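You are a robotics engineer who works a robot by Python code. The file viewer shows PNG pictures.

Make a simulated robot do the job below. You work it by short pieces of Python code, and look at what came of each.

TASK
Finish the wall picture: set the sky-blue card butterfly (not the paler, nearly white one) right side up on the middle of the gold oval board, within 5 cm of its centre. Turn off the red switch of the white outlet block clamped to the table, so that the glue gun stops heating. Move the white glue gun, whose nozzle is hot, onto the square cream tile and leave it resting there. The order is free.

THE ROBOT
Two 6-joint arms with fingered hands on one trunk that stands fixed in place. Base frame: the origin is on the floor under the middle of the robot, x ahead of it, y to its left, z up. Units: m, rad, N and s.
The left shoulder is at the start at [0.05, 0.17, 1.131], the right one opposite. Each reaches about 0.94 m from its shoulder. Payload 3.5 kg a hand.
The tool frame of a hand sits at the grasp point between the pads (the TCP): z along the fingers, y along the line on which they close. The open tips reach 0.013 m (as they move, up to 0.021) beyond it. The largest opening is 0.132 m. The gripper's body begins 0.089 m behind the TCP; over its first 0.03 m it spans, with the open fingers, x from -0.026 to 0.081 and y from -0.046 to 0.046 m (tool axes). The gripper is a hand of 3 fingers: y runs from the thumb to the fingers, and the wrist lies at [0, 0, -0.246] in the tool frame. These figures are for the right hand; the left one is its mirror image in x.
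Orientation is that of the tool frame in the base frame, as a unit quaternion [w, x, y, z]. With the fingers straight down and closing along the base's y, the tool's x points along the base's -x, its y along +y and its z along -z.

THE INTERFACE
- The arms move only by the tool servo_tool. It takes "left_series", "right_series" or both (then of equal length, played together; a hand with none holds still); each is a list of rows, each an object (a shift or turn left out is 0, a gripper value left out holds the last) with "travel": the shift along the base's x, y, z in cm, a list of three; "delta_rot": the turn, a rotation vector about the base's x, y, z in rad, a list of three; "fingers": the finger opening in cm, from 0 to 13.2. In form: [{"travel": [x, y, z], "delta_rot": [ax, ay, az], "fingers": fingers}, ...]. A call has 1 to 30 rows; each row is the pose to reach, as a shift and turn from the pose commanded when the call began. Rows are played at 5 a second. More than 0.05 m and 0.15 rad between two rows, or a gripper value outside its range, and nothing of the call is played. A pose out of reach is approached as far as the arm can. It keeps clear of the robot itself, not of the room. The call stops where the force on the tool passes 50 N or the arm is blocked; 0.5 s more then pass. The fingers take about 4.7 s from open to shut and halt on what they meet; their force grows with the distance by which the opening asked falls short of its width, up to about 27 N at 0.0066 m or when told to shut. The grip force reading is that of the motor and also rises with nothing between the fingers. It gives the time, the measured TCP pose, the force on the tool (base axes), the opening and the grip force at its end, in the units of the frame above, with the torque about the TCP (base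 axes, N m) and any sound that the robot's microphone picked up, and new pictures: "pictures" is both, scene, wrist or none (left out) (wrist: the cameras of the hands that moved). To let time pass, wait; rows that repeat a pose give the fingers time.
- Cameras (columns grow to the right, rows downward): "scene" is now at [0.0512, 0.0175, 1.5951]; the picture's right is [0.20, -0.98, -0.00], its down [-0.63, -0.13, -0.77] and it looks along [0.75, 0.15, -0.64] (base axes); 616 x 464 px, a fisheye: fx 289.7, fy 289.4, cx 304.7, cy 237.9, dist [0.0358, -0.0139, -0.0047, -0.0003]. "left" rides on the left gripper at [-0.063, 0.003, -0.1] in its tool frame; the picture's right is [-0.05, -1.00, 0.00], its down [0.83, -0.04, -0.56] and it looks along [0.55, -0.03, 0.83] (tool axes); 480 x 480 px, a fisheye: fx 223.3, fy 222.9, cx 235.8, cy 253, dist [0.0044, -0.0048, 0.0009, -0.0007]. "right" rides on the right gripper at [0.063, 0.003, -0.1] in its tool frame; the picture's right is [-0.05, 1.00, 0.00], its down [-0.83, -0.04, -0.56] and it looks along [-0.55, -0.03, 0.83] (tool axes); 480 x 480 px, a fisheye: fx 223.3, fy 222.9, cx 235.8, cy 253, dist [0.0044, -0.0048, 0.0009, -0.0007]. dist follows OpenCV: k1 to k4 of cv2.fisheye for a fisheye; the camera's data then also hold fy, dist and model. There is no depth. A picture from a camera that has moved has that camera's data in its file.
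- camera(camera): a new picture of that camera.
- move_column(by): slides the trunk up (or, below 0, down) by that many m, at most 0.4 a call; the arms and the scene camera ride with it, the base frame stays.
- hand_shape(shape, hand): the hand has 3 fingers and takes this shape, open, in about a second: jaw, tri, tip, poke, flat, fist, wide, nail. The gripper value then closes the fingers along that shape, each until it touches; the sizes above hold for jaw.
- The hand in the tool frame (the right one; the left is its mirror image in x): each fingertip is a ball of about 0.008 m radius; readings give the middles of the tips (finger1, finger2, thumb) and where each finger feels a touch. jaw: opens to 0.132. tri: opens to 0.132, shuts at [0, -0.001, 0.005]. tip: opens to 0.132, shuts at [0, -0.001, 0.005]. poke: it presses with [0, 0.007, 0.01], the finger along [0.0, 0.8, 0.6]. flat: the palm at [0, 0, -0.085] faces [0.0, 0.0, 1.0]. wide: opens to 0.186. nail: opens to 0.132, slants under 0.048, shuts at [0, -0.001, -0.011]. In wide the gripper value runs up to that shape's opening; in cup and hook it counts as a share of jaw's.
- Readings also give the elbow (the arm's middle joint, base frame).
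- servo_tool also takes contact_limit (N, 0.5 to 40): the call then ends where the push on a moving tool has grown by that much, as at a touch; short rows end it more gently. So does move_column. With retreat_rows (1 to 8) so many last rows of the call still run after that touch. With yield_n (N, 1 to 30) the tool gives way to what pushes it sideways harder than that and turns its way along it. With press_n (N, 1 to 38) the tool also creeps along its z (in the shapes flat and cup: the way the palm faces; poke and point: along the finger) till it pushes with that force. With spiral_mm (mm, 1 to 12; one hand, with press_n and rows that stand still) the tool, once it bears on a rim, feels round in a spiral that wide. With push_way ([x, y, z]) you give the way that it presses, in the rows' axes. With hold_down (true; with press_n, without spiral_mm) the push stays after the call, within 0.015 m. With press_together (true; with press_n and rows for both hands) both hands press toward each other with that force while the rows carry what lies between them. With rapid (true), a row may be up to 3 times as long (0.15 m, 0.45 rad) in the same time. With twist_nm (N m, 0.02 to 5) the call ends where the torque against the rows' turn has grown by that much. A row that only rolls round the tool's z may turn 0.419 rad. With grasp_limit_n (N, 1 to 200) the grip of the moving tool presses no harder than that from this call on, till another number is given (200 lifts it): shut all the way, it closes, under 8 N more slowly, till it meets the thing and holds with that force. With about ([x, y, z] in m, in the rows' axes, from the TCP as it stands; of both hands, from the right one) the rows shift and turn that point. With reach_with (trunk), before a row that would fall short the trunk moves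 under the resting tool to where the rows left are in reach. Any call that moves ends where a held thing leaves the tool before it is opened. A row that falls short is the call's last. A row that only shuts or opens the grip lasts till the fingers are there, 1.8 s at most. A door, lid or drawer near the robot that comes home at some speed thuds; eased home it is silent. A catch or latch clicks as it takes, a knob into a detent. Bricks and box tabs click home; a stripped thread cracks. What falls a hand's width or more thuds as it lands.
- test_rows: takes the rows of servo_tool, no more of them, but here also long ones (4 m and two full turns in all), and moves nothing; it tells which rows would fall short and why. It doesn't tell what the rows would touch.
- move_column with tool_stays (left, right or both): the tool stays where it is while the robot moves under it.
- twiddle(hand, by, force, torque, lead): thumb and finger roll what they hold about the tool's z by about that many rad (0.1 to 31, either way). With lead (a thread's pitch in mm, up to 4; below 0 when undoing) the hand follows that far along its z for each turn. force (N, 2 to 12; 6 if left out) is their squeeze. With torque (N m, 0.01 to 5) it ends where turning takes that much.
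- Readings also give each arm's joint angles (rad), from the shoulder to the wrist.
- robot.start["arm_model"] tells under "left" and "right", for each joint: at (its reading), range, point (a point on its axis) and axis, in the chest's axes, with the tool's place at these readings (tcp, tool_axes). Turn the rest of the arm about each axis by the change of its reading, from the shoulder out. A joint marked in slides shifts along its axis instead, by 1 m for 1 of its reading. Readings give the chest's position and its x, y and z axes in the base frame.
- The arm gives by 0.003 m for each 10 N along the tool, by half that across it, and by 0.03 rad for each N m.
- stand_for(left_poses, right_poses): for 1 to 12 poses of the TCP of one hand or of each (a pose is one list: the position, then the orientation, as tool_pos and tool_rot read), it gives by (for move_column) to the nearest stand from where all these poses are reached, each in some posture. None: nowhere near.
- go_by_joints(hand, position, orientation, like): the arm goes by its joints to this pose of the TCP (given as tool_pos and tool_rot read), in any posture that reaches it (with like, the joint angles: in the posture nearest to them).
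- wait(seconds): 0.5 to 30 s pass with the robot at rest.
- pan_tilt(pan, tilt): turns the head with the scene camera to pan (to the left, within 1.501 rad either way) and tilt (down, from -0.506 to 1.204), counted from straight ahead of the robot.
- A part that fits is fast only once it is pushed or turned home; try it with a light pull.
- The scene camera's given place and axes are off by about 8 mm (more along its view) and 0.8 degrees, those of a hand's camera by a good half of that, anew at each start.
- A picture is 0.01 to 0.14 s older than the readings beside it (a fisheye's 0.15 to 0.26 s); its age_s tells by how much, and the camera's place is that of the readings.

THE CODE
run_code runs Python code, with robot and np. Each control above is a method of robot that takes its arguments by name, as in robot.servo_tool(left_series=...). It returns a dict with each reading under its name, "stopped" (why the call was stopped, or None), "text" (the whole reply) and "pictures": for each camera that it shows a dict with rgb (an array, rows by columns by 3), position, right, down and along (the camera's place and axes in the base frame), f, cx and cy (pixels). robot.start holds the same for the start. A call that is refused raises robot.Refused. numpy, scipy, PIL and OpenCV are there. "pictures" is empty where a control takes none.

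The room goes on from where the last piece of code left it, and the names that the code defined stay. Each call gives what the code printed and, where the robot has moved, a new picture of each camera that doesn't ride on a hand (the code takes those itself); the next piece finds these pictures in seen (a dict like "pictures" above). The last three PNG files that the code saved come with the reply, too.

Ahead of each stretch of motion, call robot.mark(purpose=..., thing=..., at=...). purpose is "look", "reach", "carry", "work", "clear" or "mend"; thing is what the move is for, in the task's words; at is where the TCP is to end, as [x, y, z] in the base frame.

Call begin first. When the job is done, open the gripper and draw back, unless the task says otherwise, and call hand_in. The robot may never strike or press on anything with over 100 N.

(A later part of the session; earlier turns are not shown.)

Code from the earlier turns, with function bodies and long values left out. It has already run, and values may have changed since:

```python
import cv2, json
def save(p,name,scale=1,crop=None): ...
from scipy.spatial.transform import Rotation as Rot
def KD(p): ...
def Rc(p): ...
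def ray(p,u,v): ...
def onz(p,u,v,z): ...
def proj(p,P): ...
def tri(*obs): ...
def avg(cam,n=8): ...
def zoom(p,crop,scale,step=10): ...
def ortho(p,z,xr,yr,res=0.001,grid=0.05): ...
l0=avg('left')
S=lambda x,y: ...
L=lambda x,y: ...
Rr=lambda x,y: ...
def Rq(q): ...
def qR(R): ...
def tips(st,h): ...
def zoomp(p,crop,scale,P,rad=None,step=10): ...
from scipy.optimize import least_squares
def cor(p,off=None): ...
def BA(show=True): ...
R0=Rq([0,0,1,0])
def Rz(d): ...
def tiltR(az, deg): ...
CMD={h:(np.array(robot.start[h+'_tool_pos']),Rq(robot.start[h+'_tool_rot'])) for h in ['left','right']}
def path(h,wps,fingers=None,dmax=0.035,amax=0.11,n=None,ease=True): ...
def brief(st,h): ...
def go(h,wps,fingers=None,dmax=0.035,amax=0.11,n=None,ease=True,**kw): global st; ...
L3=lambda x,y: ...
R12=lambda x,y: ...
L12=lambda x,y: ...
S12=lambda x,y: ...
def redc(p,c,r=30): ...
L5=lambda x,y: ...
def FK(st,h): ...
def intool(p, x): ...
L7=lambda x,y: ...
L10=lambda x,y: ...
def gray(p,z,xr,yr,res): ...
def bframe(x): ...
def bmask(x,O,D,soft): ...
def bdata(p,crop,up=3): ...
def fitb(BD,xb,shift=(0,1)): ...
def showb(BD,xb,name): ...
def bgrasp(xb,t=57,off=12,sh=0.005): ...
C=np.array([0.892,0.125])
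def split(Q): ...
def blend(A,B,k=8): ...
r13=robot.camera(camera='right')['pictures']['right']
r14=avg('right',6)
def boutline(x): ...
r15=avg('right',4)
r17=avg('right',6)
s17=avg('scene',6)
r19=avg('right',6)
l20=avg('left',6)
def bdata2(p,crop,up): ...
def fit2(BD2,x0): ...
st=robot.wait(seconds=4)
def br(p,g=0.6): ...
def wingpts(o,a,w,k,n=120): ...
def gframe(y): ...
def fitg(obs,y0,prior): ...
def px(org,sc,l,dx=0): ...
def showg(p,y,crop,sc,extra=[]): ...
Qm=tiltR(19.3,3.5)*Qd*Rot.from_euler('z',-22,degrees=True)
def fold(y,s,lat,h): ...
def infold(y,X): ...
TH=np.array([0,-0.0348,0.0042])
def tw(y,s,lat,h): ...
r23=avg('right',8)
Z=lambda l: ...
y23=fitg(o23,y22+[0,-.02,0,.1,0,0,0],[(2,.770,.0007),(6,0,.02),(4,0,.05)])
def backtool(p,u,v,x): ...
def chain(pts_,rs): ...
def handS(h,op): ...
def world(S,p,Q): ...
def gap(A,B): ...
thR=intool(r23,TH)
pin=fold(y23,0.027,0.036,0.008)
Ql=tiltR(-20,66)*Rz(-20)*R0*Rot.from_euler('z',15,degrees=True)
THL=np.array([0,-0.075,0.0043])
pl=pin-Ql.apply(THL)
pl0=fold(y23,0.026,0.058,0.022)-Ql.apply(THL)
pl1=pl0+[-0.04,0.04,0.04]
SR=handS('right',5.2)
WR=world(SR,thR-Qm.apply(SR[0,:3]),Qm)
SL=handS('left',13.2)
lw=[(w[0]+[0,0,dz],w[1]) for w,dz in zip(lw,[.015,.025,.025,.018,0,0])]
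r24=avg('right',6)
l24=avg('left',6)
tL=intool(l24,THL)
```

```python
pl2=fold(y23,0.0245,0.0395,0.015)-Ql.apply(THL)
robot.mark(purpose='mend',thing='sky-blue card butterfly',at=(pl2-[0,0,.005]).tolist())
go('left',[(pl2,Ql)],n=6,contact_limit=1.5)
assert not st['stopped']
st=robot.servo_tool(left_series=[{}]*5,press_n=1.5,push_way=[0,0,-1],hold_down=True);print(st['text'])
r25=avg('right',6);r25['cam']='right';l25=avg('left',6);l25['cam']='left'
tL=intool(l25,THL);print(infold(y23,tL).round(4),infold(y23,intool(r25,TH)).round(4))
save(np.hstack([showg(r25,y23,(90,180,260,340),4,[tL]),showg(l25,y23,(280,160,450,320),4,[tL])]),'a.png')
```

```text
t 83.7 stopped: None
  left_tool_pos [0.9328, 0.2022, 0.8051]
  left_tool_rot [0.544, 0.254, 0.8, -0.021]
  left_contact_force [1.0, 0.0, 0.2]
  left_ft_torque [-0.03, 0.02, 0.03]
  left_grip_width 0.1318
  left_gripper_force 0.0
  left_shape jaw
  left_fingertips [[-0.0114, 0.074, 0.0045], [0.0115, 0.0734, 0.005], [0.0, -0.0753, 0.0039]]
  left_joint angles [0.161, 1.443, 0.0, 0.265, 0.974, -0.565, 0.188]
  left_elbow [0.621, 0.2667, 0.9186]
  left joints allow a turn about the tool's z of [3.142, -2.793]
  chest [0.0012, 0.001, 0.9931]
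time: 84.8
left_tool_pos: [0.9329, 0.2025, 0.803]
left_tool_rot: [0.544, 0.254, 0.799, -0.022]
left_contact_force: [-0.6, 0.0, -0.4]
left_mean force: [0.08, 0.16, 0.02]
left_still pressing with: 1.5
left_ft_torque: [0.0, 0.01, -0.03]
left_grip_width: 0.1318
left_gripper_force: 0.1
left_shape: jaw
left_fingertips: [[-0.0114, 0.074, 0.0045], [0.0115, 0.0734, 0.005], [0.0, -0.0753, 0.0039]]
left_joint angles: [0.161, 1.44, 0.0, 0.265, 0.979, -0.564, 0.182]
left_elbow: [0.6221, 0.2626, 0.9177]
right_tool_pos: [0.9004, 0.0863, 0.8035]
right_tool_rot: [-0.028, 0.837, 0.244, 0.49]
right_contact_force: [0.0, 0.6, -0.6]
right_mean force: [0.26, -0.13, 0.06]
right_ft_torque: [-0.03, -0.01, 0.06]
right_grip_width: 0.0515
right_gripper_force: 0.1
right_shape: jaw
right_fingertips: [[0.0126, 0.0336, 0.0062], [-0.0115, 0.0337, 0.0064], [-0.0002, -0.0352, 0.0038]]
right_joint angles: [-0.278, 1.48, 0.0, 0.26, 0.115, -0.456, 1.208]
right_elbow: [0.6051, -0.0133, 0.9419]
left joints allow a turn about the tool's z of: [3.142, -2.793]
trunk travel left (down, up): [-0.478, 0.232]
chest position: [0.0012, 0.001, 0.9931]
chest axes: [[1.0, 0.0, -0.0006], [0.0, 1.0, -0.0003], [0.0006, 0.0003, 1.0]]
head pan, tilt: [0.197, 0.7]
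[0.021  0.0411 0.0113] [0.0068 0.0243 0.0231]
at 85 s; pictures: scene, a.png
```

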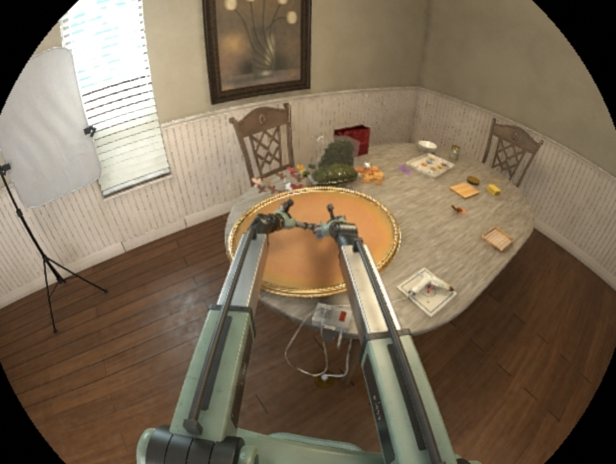

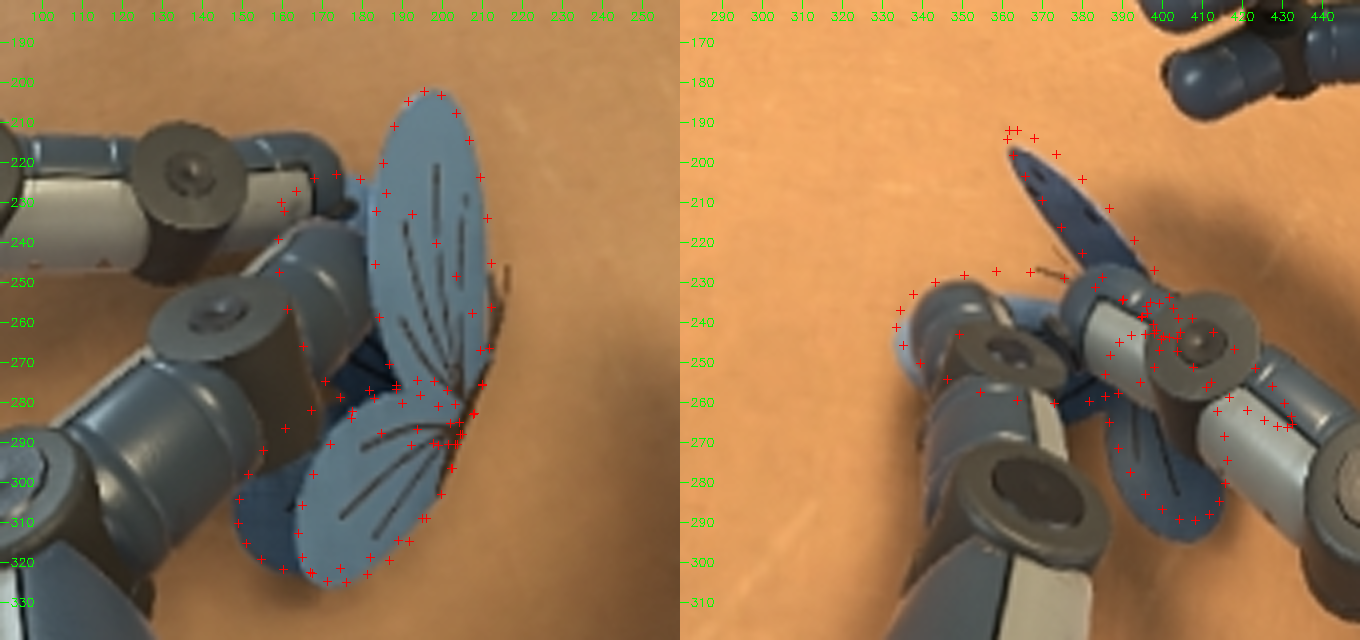

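```python
st=robot.wait(seconds=1.5);brief(st,'left')
r25=avg('right',6);r25['cam']='right';l25=avg('left',6);l25['cam']='left'
tL=intool(l25,THL);print(infold(y23,tL).round(4),infold(y23,intool(r25,TH)).round(4))
save(np.hstack([showg(r25,y23,(90,180,260,340),4,[tL]),showg(l25,y23,(280,160,450,320),4,[tL])]),'a.png')
```

```text
t 86.3 stopped: None
  left_tool_pos [0.9333, 0.2014, 0.8016]
  left_tool_rot [0.545, 0.253, 0.799, -0.021]
  left_contact_force [0.3, -0.4, -0.6]
  left_mean force [-0.01, -0.01, 0.17]
  left_still pressing with 1.5
  left_ft_torque [-0.02, -0.03, 0.01]
  left_grip_width 0.1318
  left_gripper_force 0.1
  left_shape jaw
  left_fingertips [[-0.0114, 0.074, 0.0045], [0.0115, 0.0734, 0.005], [0.0, -0.0753, 0.0039]]
  left_joint angles [0.159, 1.438, 0.0, 0.265, 0.983, -0.562, 0.18]
  left_elbow [0.6244, 0.263, 0.9162]
  right_mean force [-0.13, -0.03, 0.07]
  chest [0.0012, 0.001, 0.9931]
[0.0225 0.0391 0.0104] [0.0068 0.0243 0.0231]
at 86 s; pictures: scene, a.png
```

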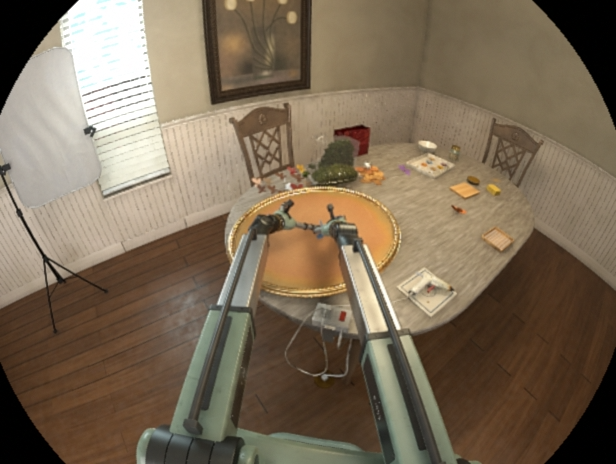

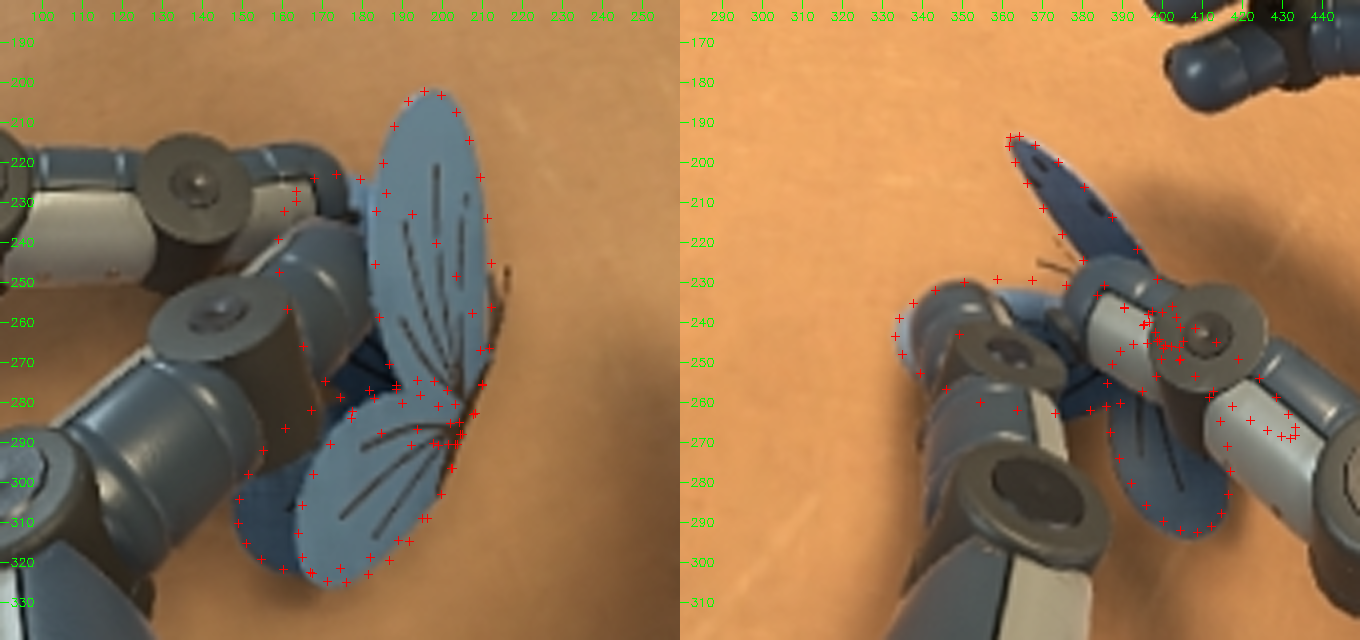

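```python
st=robot.servo_tool(left_series=[{}]*10,press_n=2.5,push_way=[0,0,-1],hold_down=True);brief(st,'left')
r25=avg('right',6);r25['cam']='right';l25=avg('left',6);l25['cam']='left'
tL=intool(l25,THL);print(infold(y23,tL).round(4),infold(y23,intool(r25,TH)).round(4))
if st.get('left_touch') and st['left_touch'][2] is not None: print('touch',infold(y23,intool(l25,st['left_touch'][2])).round(4))
save(np.hstack([showg(r25,y23,(90,180,260,340),4,[tL]),showg(l25,y23,(280,160,450,320),4,[tL])]),'a.png')
```

```text
t 88.5 stopped: None
  left_tool_pos [0.9328, 0.2023, 0.7987]
  left_tool_rot [0.544, 0.251, 0.8, -0.025]
  left_contact_force [0.2, 0.4, 2.8]
  left_mean force [-0.06, 0.12, 2.08]
  left_still pressing with 2.5
  left_ft_torque [-0.21, 0.06, -0.01]
  left_grip_width 0.1318
  left_gripper_force 0.1
  left_shape jaw
  left_fingertips [[-0.0114, 0.074, 0.0045], [0.0115, 0.0734, 0.005], [0.0, -0.0753, 0.0039]]
  left_touch [None, None, [0.0054, -0.0831, 0.011]]
  left_joint angles [0.162, 1.435, 0.0, 0.267, 0.991, -0.565, 0.178]
  left_elbow [0.6237, 0.2655, 0.9146]
  right_mean force [0.06, 0.1, 0.13]
  left joints allow a turn about the tool's z of [3.142, -2.793]
  chest [0.001, 0.001, 0.9931]
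[0.0214 0.0404 0.0087] [0.0067 0.0243 0.0232]
touch [ 0.0212  0.0333 -0.0007]
at 89 s; pictures: scene, a.png
```

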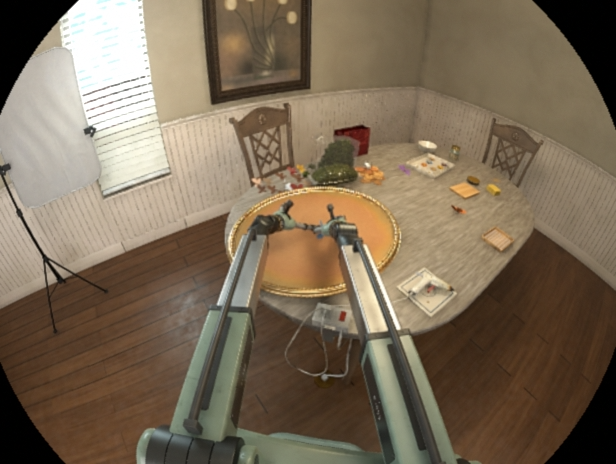

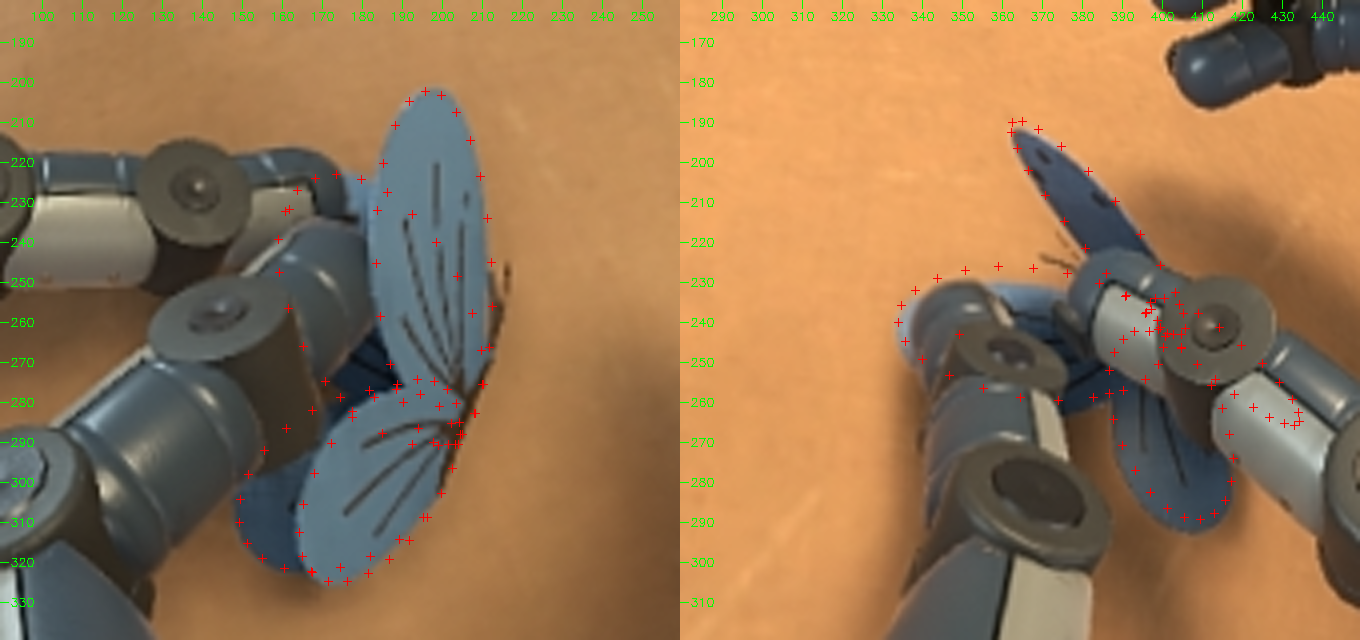

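```python
D0=CMD['right'][0]-intool(r25,TH)
def arcw(y,s,ang,r): return tw(y,s,r*np.cos(np.radians(ang)),r*np.sin(np.radians(ang)))
wps=[arcw(y23,.012,46,.034),arcw(y23,.016,54,.033),arcw(y23,.018,65,.0325),arcw(y23,.018,76,.032)]
robot.mark(purpose='mend',thing='sky-blue card butterfly',at=wps[-1][0].tolist())
go('right',wps,n=9,contact_limit=1.5);print(st['left_contact_force'])
r26=avg('right',6);r26['cam']='right';l26=avg('left',6);l26['cam']='left'
yp=y23.copy();yp[5]=np.radians(180-92)
save(np.hstack([showg(r26,yp,(90,180,260,340),4),showg(l26,yp,(290,140,460,300),4)]),'a.png')
```

```text
t 90.7 stopped: None
  left_still pressing with 2.5
  left_touch [None, None, [0.0048, -0.0823, 0.0116]]
  right_tool_pos [0.914, 0.072, 0.8118]
  right_tool_rot [-0.026, 0.837, 0.243, 0.49]
  right_contact_force [-0.2, -0.3, 0.3]
  right_ft_torque [0.02, -0.02, 0.01]
  right_grip_width 0.0518
  right_gripper_force 0.0
  right_shape jaw
  right_fingertips [[0.0126, 0.0336, 0.0062], [-0.0115, 0.0337, 0.0064], [-0.0002, -0.0352, 0.0038]]
  right_joint angles [-0.251, 1.492, 0.0, 0.269, 0.162, -0.473, 1.154]
  right_elbow [0.6162, -0.0246, 0.9469]
  right joints allow a turn about the tool's z of [1.745, -4.189]
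  chest [0.001, 0.001, 0.9931]
[-0.9, 0.7, 3.2]
at 91 s; pictures: scene, a.png
```

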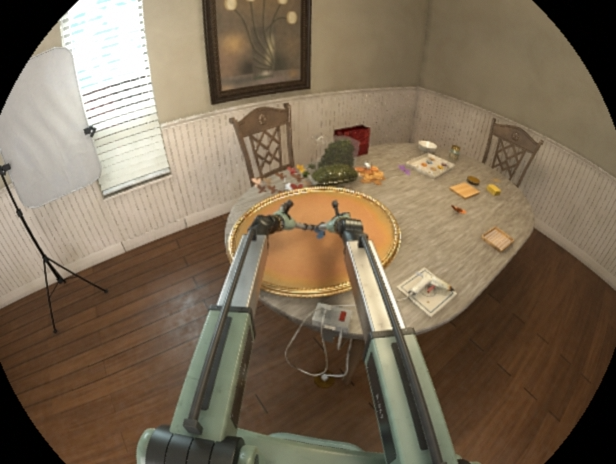

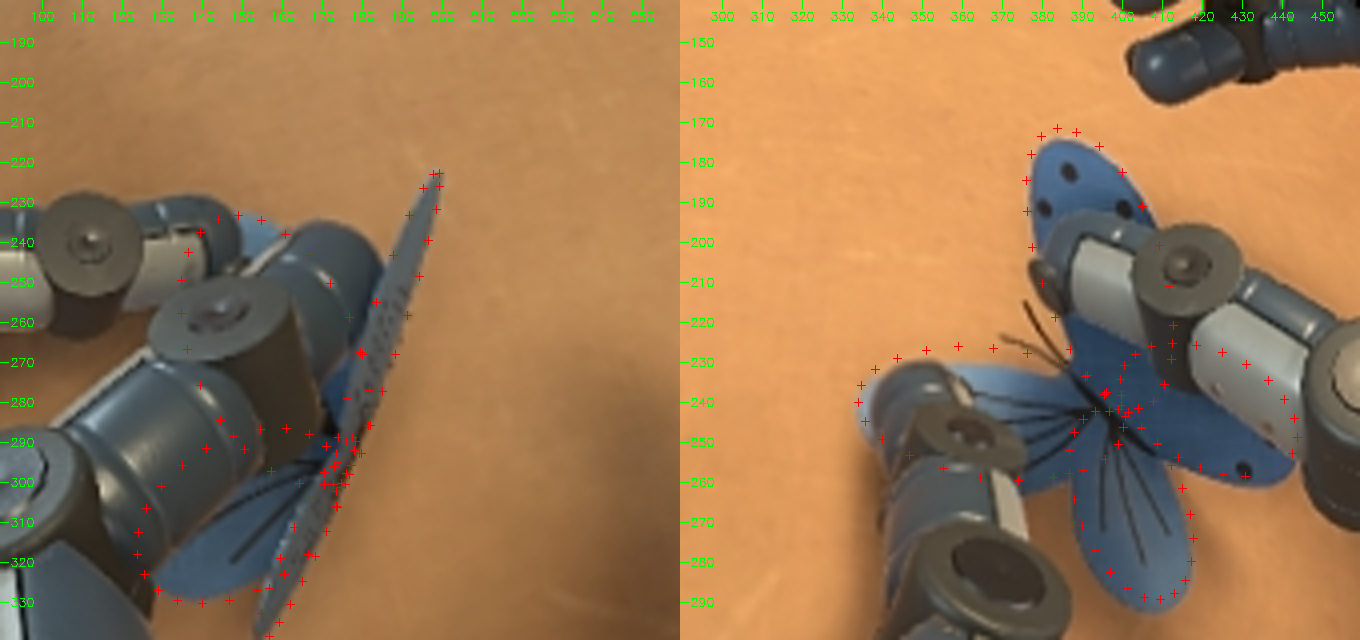

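```python
wps=[arcw(y23,.018,84,.032),arcw(y23,.018,91,.032)]
robot.mark(purpose='mend',thing='sky-blue card butterfly',at=wps[-1][0].tolist())
go('right',wps,n=4)
wps=[tw(y23,.016,.003,.055),tw(y23,-.03,-.005,.11)]
robot.mark(purpose='clear',thing='sky-blue card butterfly',at=wps[-1][0].tolist())
go('right',wps,n=9);print(st['left_contact_force'])
```

```text
t 92.1 stopped: None
  left_still pressing with 2.5
  left_touch [None, None, [0.0044, -0.0829, 0.0105]]
  right_tool_pos [0.9153, 0.0623, 0.8117]
  right_tool_rot [-0.027, 0.837, 0.244, 0.49]
  right_contact_force [-0.1, 0.3, 0.2]
  right_ft_torque [0.01, 0.0, 0.0]
  right_grip_width 0.0518
  right_gripper_force 0.0
  right_shape jaw
  right_fingertips [[0.0126, 0.0336, 0.0062], [-0.0115, 0.0337, 0.0064], [-0.0002, -0.0352, 0.0038]]
  right_joint angles [-0.239, 1.494, 0.0, 0.267, 0.185, -0.476, 1.126]
  right_elbow [0.6163, -0.0302, 0.9454]
  right joints allow a turn about the tool's z of [1.92, -4.014]
  chest [0.001, 0.001, 0.9931]
t 94.5 stopped: None
  left_still pressing with 2.5
  left_touch [None, None, [0.0051, -0.0838, 0.0107]]
  right_tool_pos [0.8665, 0.0537, 0.8899]
  right_tool_rot [-0.027, 0.836, 0.243, 0.49]
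  right_contact_force [-0.1, -0.3, 0.2]
  right_ft_torque [0.0, -0.03, 0.0]
  right_grip_width 0.0518
  right_gripper_force 0.0
  right_shape jaw
  right_fingertips [[0.0126, 0.0336, 0.0062], [-0.0115, 0.0337, 0.0064], [-0.0002, -0.0352, 0.0038]]
  right_joint angles [-0.243, 1.609, 0.0, 0.218, 0.148, -0.59, 1.169]
  right_elbow [0.5696, -0.0411, 1.012]
  right joints allow a turn about the tool's z of [1.745, -4.189]
  chest [0.0009, 0.001, 0.9931]
[-0.2, 0.4, 1.7]
at 95 s; pictures: scene
```

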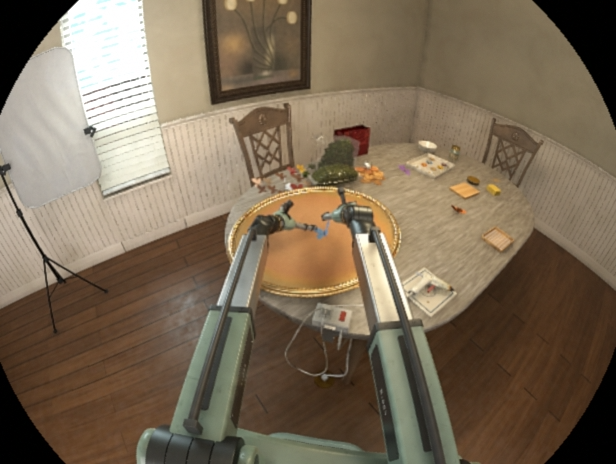

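```python
r27=avg('right',6);r27['cam']='right';l27=avg('left',6);l27['cam']='left'
yp=y23.copy();yp[5]=np.radians(76)
save(np.hstack([showg(r27,yp,(90,200,260,360),4),showg(l27,yp,(290,140,460,300),4)]),'a.png')
```

```text
at 95 s; pictures: a.png
```

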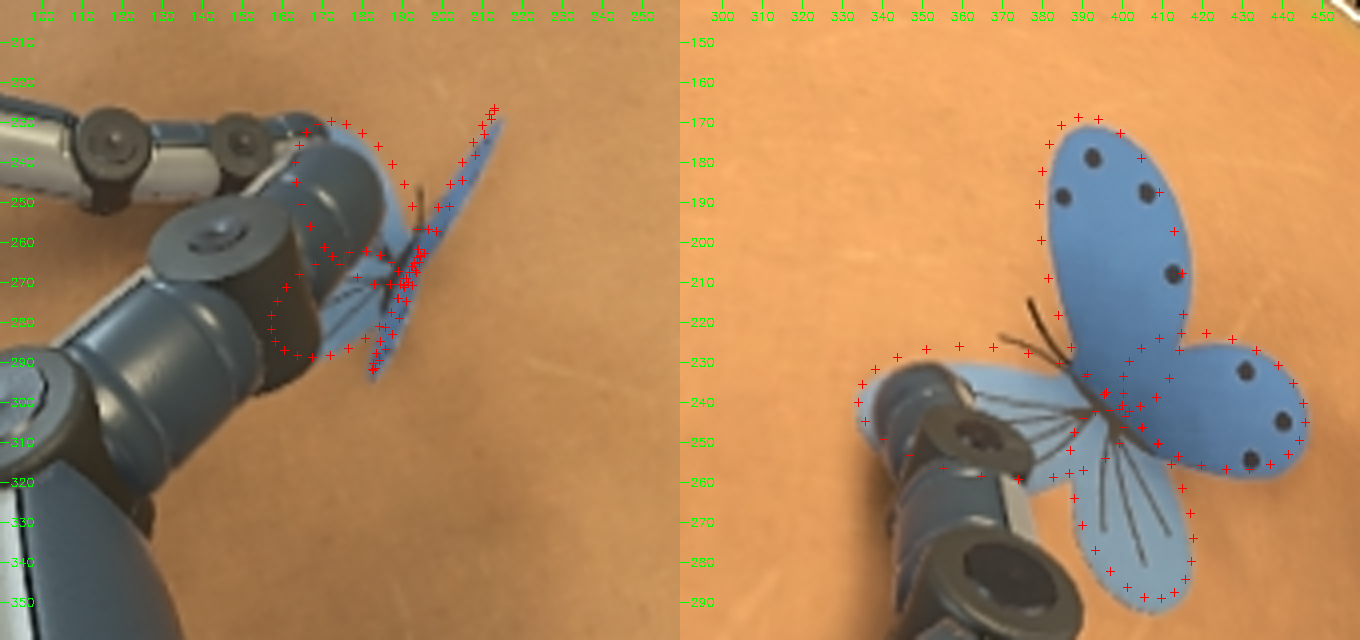

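```python
save(np.hstack([zoom(r14,(392,75,444,123),12),zoom(r13,(372,128,424,176),12)]),'a.png')
save(np.hstack([zoom(r13,(315,50,360,95),12),zoom(r15,(400,40,460,100),9)]),'b.png')
save(np.vstack([zoom(r23,(105,35,265,85),8),zoom(r17,(95,45,255,130),8)]),'c.png')
```

```text
at 95 s; pictures: a.png, b.png, c.png
```

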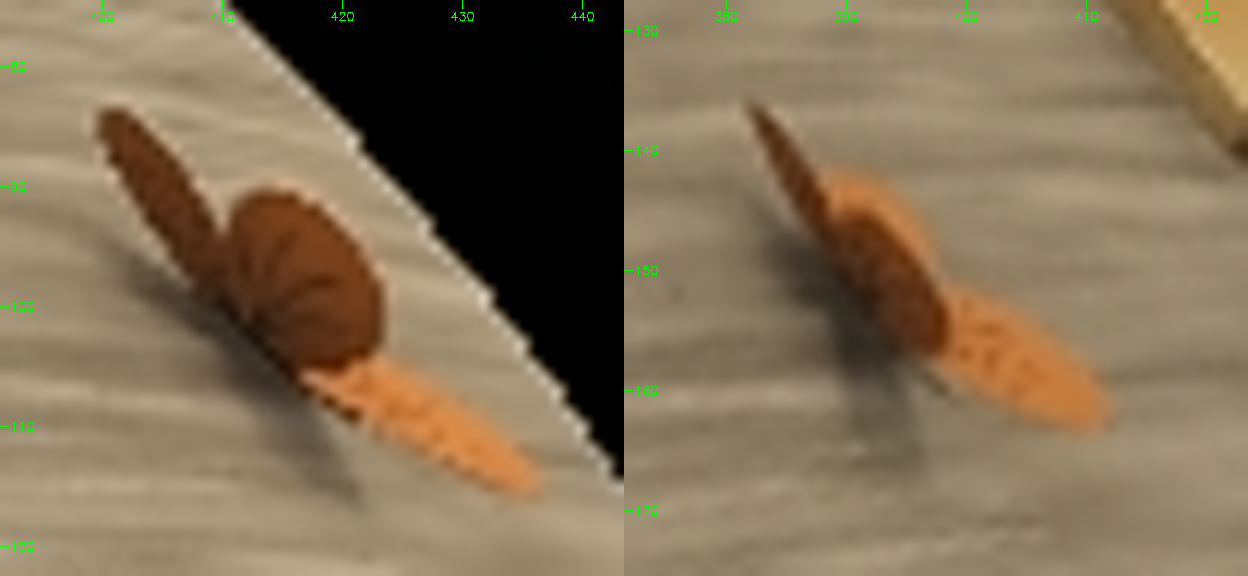

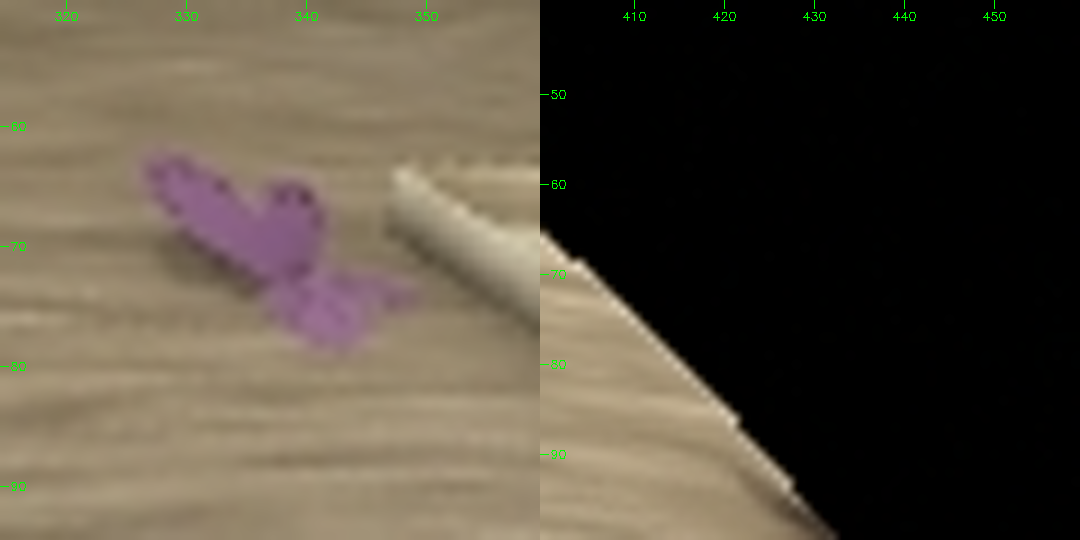

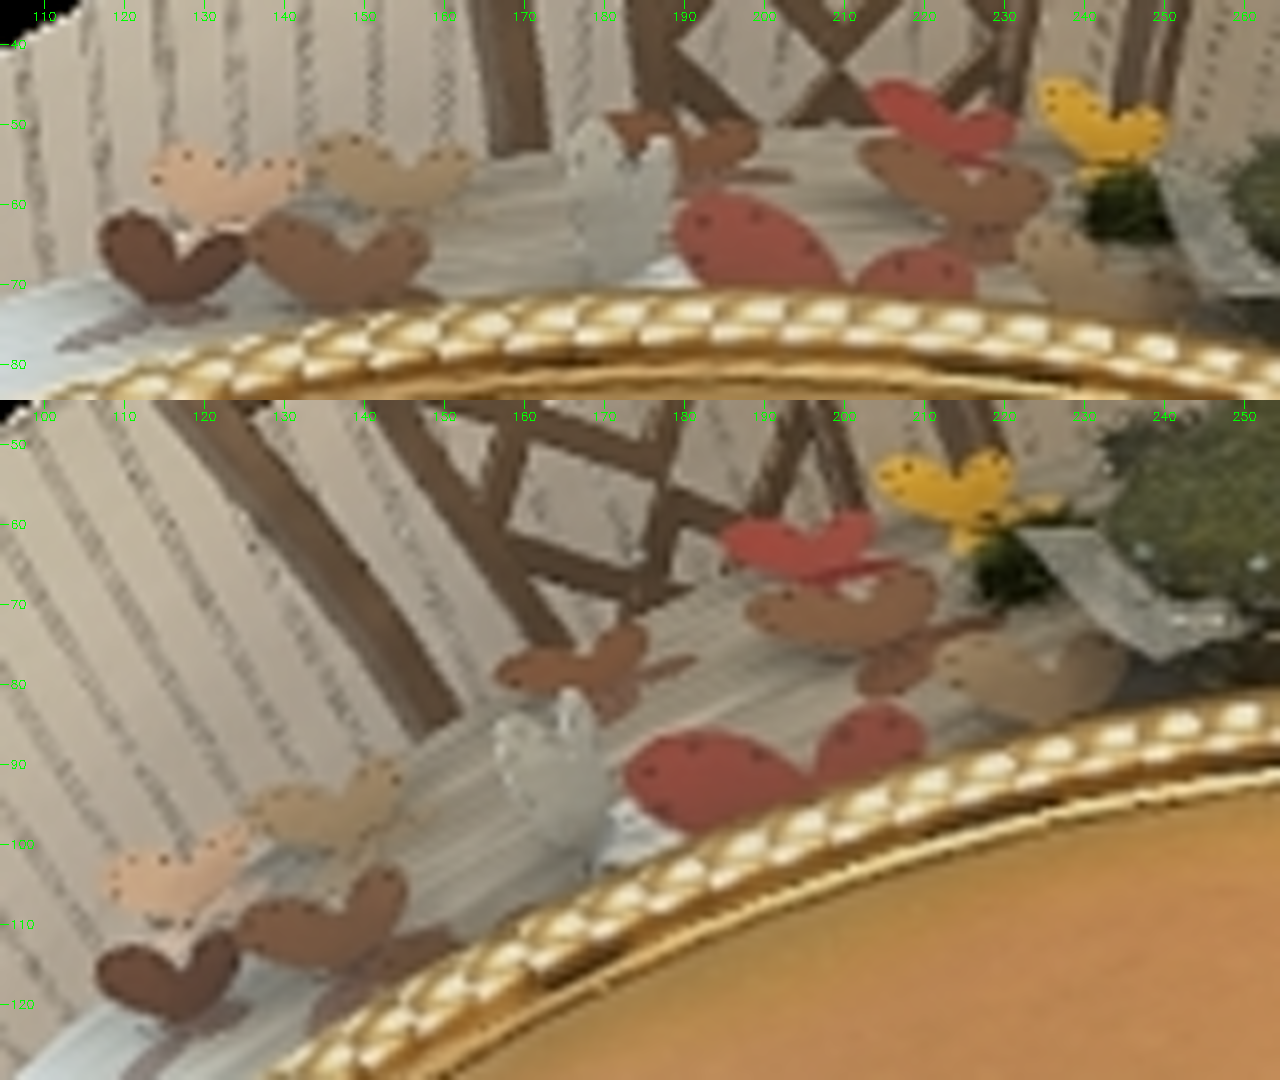

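```python
CMD['left']=(np.array([0.9330,0.2018,0.7985]),Ql)
d1=CMD['left'][0]+[0.001,0.027,0]
robot.mark(purpose='mend',thing='sky-blue card butterfly',at=d1.tolist())
go('left',[(d1,Ql)],n=8,press_n=1.5,push_way=[0,0,-1])
r28=avg('right',4);r28['cam']='right';l28=avg('left',4);l28['cam']='left'
yq=yp.copy();yq[:2]+=[0.001,0.027]
save(np.hstack([showg(r28,yq,(90,200,260,360),4),showg(l28,yq,(290,140,460,300),4)]),'a.png')
```

```text
t 96.7 stopped: None
  left_tool_pos [0.9335, 0.2285, 0.7975]
  left_tool_rot [0.545, 0.251, 0.8, -0.024]
  left_contact_force [-0.7, -0.7, 2.3]
  left_ft_torque [-0.21, 0.08, 0.03]
  left_grip_width 0.1319
  left_gripper_force 0.1
  left_shape jaw
  left_fingertips [[-0.0114, 0.074, 0.0045], [0.0115, 0.0734, 0.005], [0.0007, -0.0763, 0.0043]]
  left_touch [None, None, [0.0047, -0.085, 0.0103]]
  left_joint angles [0.199, 1.435, 0.0, 0.272, 1.018, -0.595, 0.14]
  left_elbow [0.6229, 0.2882, 0.9133]
  left joints allow a turn about the tool's z of [3.142, -2.793]
  chest [0.001, 0.0009, 0.9932]
at 97 s; pictures: scene, a.png
```

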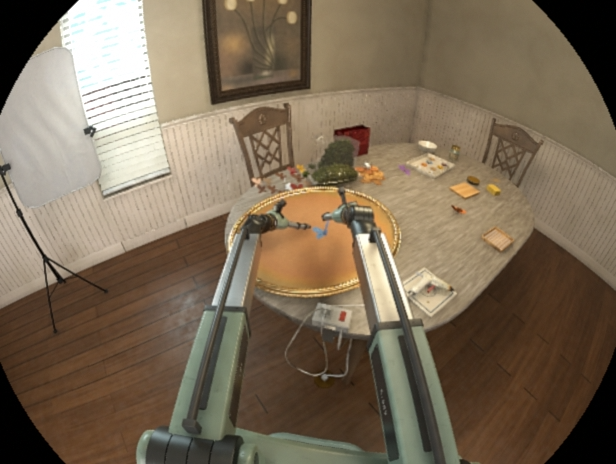

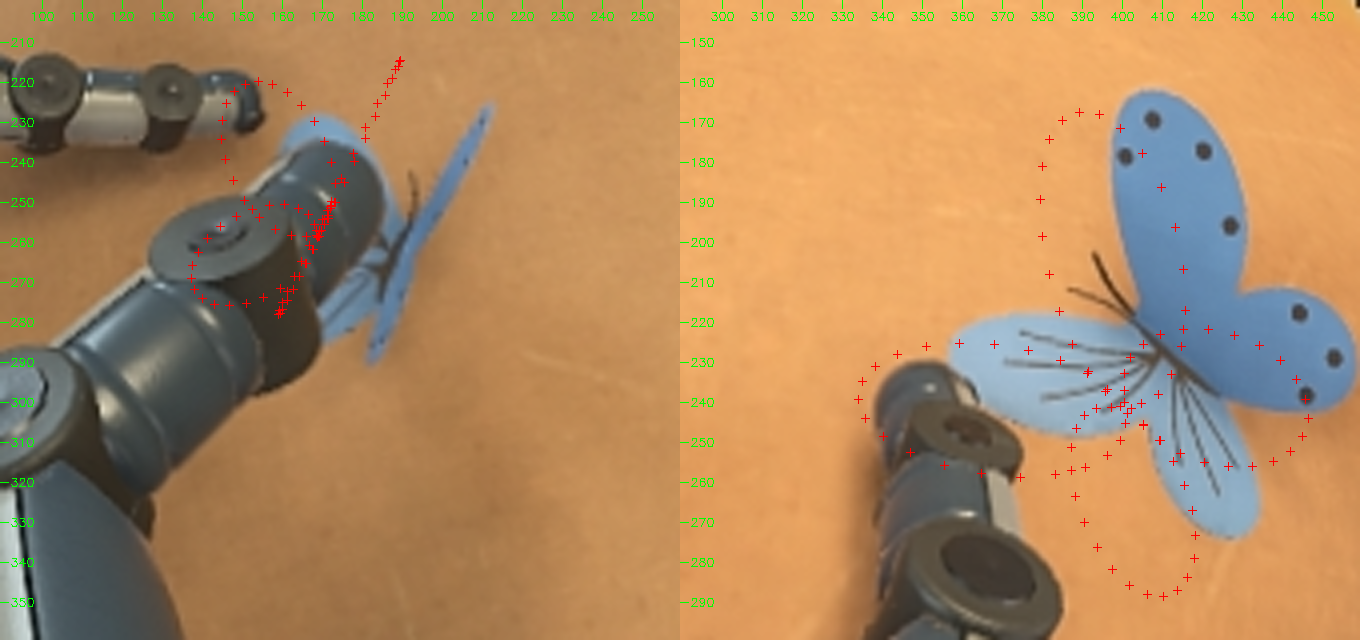

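```python
rim=[(r19,px((0,0),2,[(555,198),(640,205),(720,233),(800,285),(860,355),(900,440),(915,530),(905,630),(870,720),(815,810),(480,203),(400,225),(320,265),(240,330),(170,410),(125,500),(110,600),(120,700),(160,795)])),
(l0,px((0,0),2,[(213,100),(215,160),(240,220),(290,273),(350,305),(420,325),(490,330),(560,322),(630,304),(700,268),(760,218),(800,160)])),
(r13,px((0,0),2,[(380,177),(440,192),(468,235),(445,300),(380,375),(290,440),(200,487),(130,503),(85,475),(73,420),(100,345),(160,270),(240,215),(310,187)])),
(l20,px((0,0),2,[(485,40),(505,130),(560,220),(640,310),(740,385),(850,437),(920,447)]))]
def ell(y,n=240):
    t=np.linspace(0,2*np.pi,n);return np.c_[y[0]+y[3]*np.cos(t)*np.cos(y[5])-y[4]*np.sin(t)*np.sin(y[5]),y[1]+y[3]*np.cos(t)*np.sin(y[5])+y[4]*np.sin(t)*np.cos(y[5]),np.full(n,y[2])]
def f(y):
    r=[]
    for p,uv in rim:
        c=proj(cor(p),ell(y));A=c[:-1];B=c[1:]-A
        for q in uv:
            t=np.clip(((q-A)*B).sum(1)/(B*B).sum(1),0,1);d=A+B*t[:,None]-q;i=np.linalg.norm(d,axis=1).argmin();r.append((B[i,0]*d[i,1]-B[i,1]*d[i,0])/np.linalg.norm(B[i]))
    return np.array(r)
res=least_squares(f,[.892,.125,.785,.33,.29,np.radians(-39)],x_scale=[.01]*5+[.1],loss='soft_l1');ye=res.x;print(ye.round(4),np.sqrt(np.mean(res.fun**2)))
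l28=avg('left',6);l28['cam']='left';r28=avg('right',6);r28['cam']='right'
Zl=lambda l:px((290,140),4,l,680);Zr=lambda l:px((90,200),4,l)
o28=[(l28,0,0,Zl([(948,352),(975,320),(1030,312),(1100,316),(1020,430),(1085,436)])),(l28,0,1,Zl([(1150,440),(1180,510),(1230,539),(1261,500),(1245,435)])),
(l28,1,0,Zl([(1152,90),(1118,120),(1113,200),(1128,285),(1205,115),(1243,190),(1244,270)])),(l28,1,1,Zl([(1290,288),(1340,315),(1356,365),(1325,408),(1260,410)])),
(r28,1,0,Zr([(492,104)])),(r28,1,1,Zr([(372,364)])),(r28,0,0,Zr([(320,115),(290,130),(365,135),(392,190)]))]
y28=fitg(o28,yp,[(2,.7705,.001),(6,0,.02)])
o,a,w1,w2=gframe(y28);print('fold to centre',np.linalg.norm(o[:2]-ye[:2]),'middle of card to centre',np.linalg.norm((o+a*.003+(w1+w2)*.0095)[:2]-ye[:2]))
save(np.hstack([zoomp(cor(r28),(0,0,480,480),1.6,list(ell(ye,60))+[np.r_[ye[:2],.77]],None,80),zoomp(cor(l28),(0,0,480,480),1.6,list(ell(ye,60))+[np.r_[ye[:2],.77]],None,80)]),'a.png')
```

```text
[ 0.9064  0.1299  0.7727  0.3384  0.2939 -0.7455] 1.8536319802308225
[0.8859 0.0979 0.7712] [ 8.8 -2.8 68.  -0.5] rms 0.8
fold to centre 0.038032179848108236 middle of card to centre 0.03169798697135489
at 97 s; pictures: a.png
```

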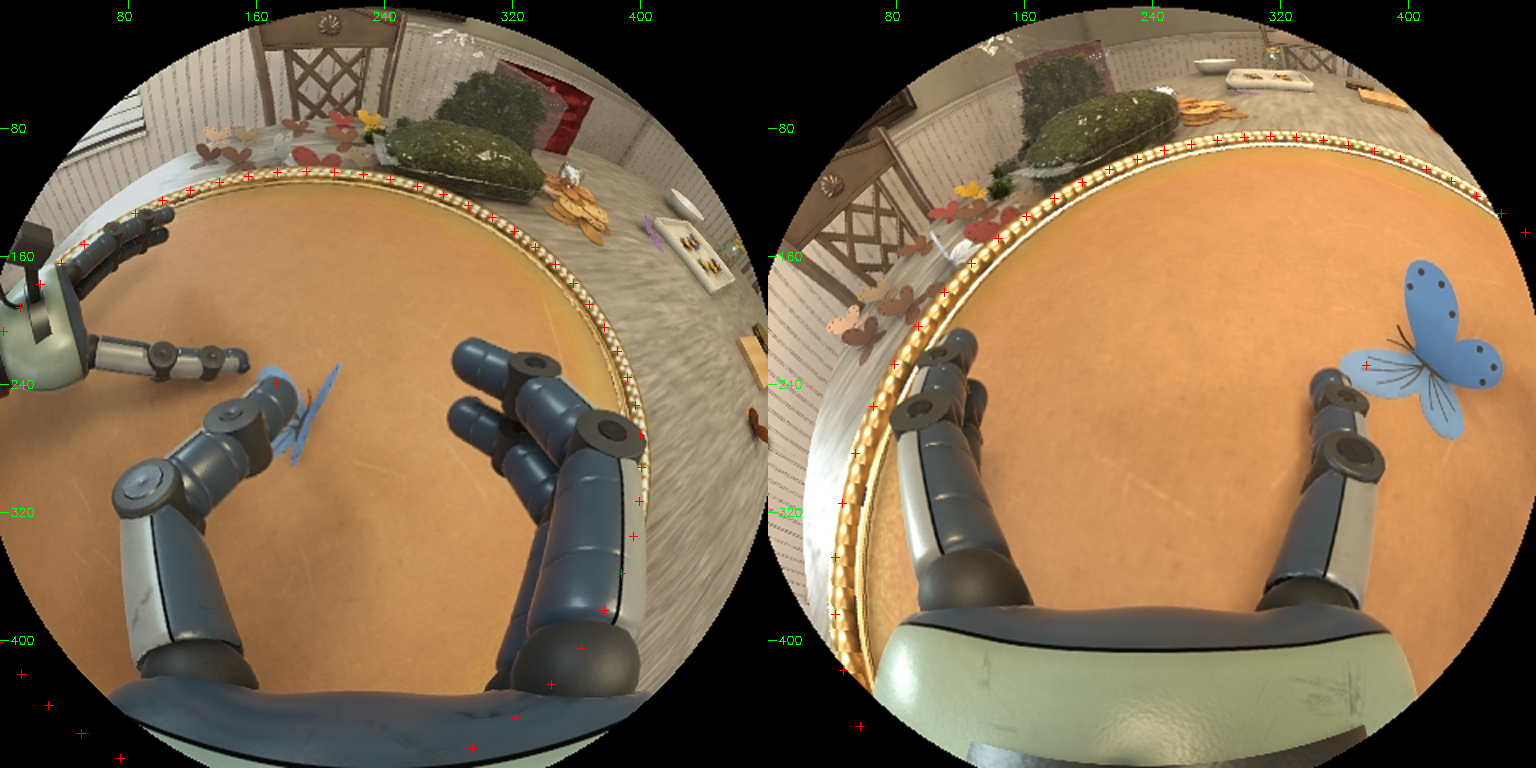

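```python
CMD['left']=(np.array([0.9338,0.2287,0.798]),Ql)
D0=CMD['right'][0]-intool(r28,TH)
lw=[(CMD['left'][0]+[-0.012,0.012,0.04],Ql),(np.array([0.70,0.33,0.93]),Ql)]
rw=[tw(y28,.012,-.04,.07),tw(y28,.017,-.038,.035),tw(y28,.017,-.033,.0135)]
lr=path('left',lw,n=15);rr=path('right',rw,n=15)
t=robot.test_rows(left_series=lr,right_series=path('right',rw+[tw(y28,.02,.006,.0135)],n=15))['text'];print(t);assert t.startswith('every')
robot.mark(purpose='mend',thing='sky-blue card butterfly',at=tw(y28,.02,.006,.0135)[0].tolist())
st=robot.servo_tool(left_series=lr,right_series=rr);assert not st['stopped'];CMD['left']=lw[-1];CMD['right']=rw[-1]
print(st.get('right_touch'),st['right_contact_force'])
go('right',[tw(y28,.02,.006,.0135)],n=10,contact_limit=1.5)
r29=avg('right',4);r29['cam']='right';save(zoomp(cor(r29),(60,160,260,360),4,[np.r_[ye[:2],.77],np.r_[C,.77]]),'a.png')
```

```text
every row is in reach
left fingertips at the last pose, as now bent (base frame): [[0.74, 0.388, 0.956], [0.733, 0.397, 0.935], [0.672, 0.262, 0.91]]
right fingertips at the last pose, as now bent (base frame): [[0.941, 0.051, 0.807], [0.931, 0.042, 0.787], [0.905, 0.106, 0.785]]
None [-0.2, 0.2, 0.3]
t 102.8 stopped: None
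  right_tool_pos [0.9169, 0.0757, 0.7934]
  right_tool_rot [-0.026, 0.837, 0.244, 0.49]
  right_contact_force [0.5, -0.5, 0.7]
  right_ft_torque [0.03, 0.0, -0.01]
  right_grip_width 0.0518
  right_gripper_force 0.0
  right_shape jaw
  right_fingertips [[0.0126, 0.0336, 0.0062], [-0.0115, 0.0337, 0.0064], [-0.0002, -0.0352, 0.0038]]
  right_joint angles [-0.257, 1.468, 0.0, 0.274, 0.162, -0.447, 1.154]
  right_elbow [0.6229, -0.019, 0.9332]
  right joints allow a turn about the tool's z of [1.745, -4.189]
  chest [0.001, 0.0012, 0.9931]
at 103 s; pictures: scene, a.png
```

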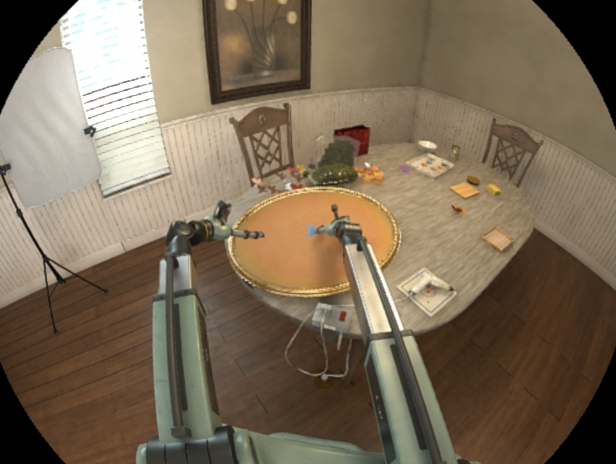

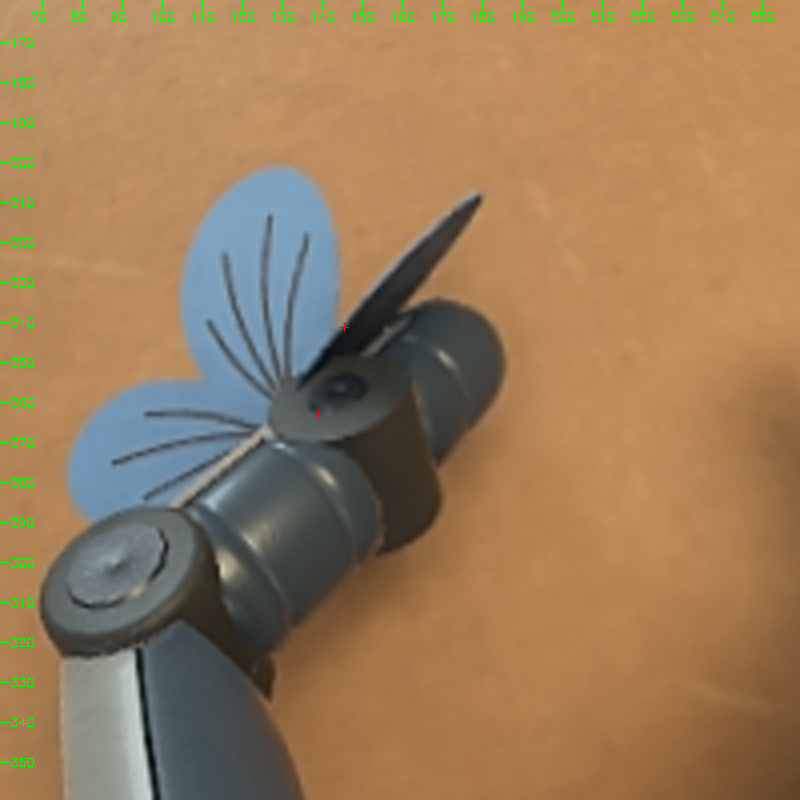

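```python
wps=[tw(y28,.014,-.02,.018),tw(y28,.0,-.032,.06),(np.array([0.78,0.04,0.93]),Qm)]
robot.mark(purpose='clear',thing='sky-blue card butterfly',at=wps[-1][0].tolist())
go('right',wps,n=15)
```

```text
t 106.2 stopped: None
  right_tool_pos [0.7807, 0.039, 0.9335]
  right_tool_rot [-0.027, 0.836, 0.244, 0.491]
  right_contact_force [0.2, -0.3, 0.3]
  right_ft_torque [-0.02, -0.01, 0.01]
  right_grip_width 0.0518
  right_gripper_force 0.0
  right_shape jaw
  right_fingertips [[0.0126, 0.0336, 0.0062], [-0.0115, 0.0337, 0.0064], [-0.0002, -0.0352, 0.0038]]
  right_joint angles [-0.257, 1.693, 0.0, 0.134, 0.112, -0.67, 1.213]
  right_elbow [0.4848, -0.0575, 1.0485]
  right joints allow a turn about the tool's z of [1.745, -4.189]
  chest [0.0009, 0.0011, 0.9931]
at 106 s; pictures: scene
```

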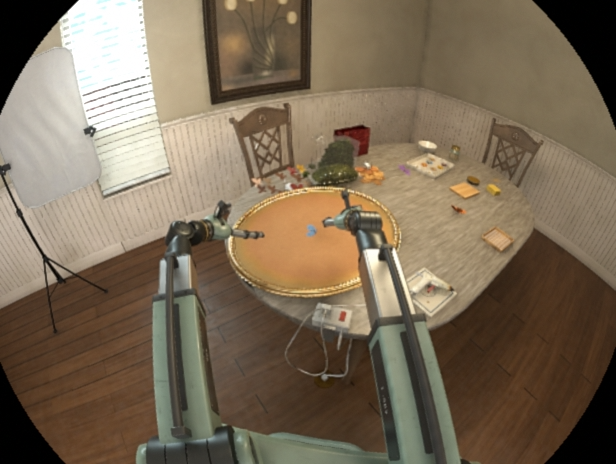

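```python
r30=avg('right',8);r30['cam']='right';l30=avg('left',8);l30['cam']='left';s30=avg('scene',10);s30['cam']='scene'
X=np.array([.893,.13,.78]);ims=[];BD3=[]
for p,r_ in ((r30,45),(l30,32),(s30,18)):
    u,v=proj(cor(p),X).astype(int);print(u,v);ims.append(cv2.resize(zoomp(cor(p),(u-r_,v-r_,u+r_,v+r_),250/r_,[np.r_[ye[:2],.77],np.r_[C,.77]]),(500,500)))
    if p is not r30: BD3.append(bdata2(p,(u-r_,v-r_,u+r_,v+r_),2 if p is l30 else 3))
save(np.hstack(ims),'a.png')
save(np.hstack([zoom(s17,(295,255,470,345),4),zoom(s30,(295,255,470,345),4)]),'b.png')
save(np.hstack([l30['rgb'],r30['rgb']]),'c.png',1.6)
```

```text
194 206
304 164
315 228
at 106 s; pictures: a.png, b.png, c.png
```

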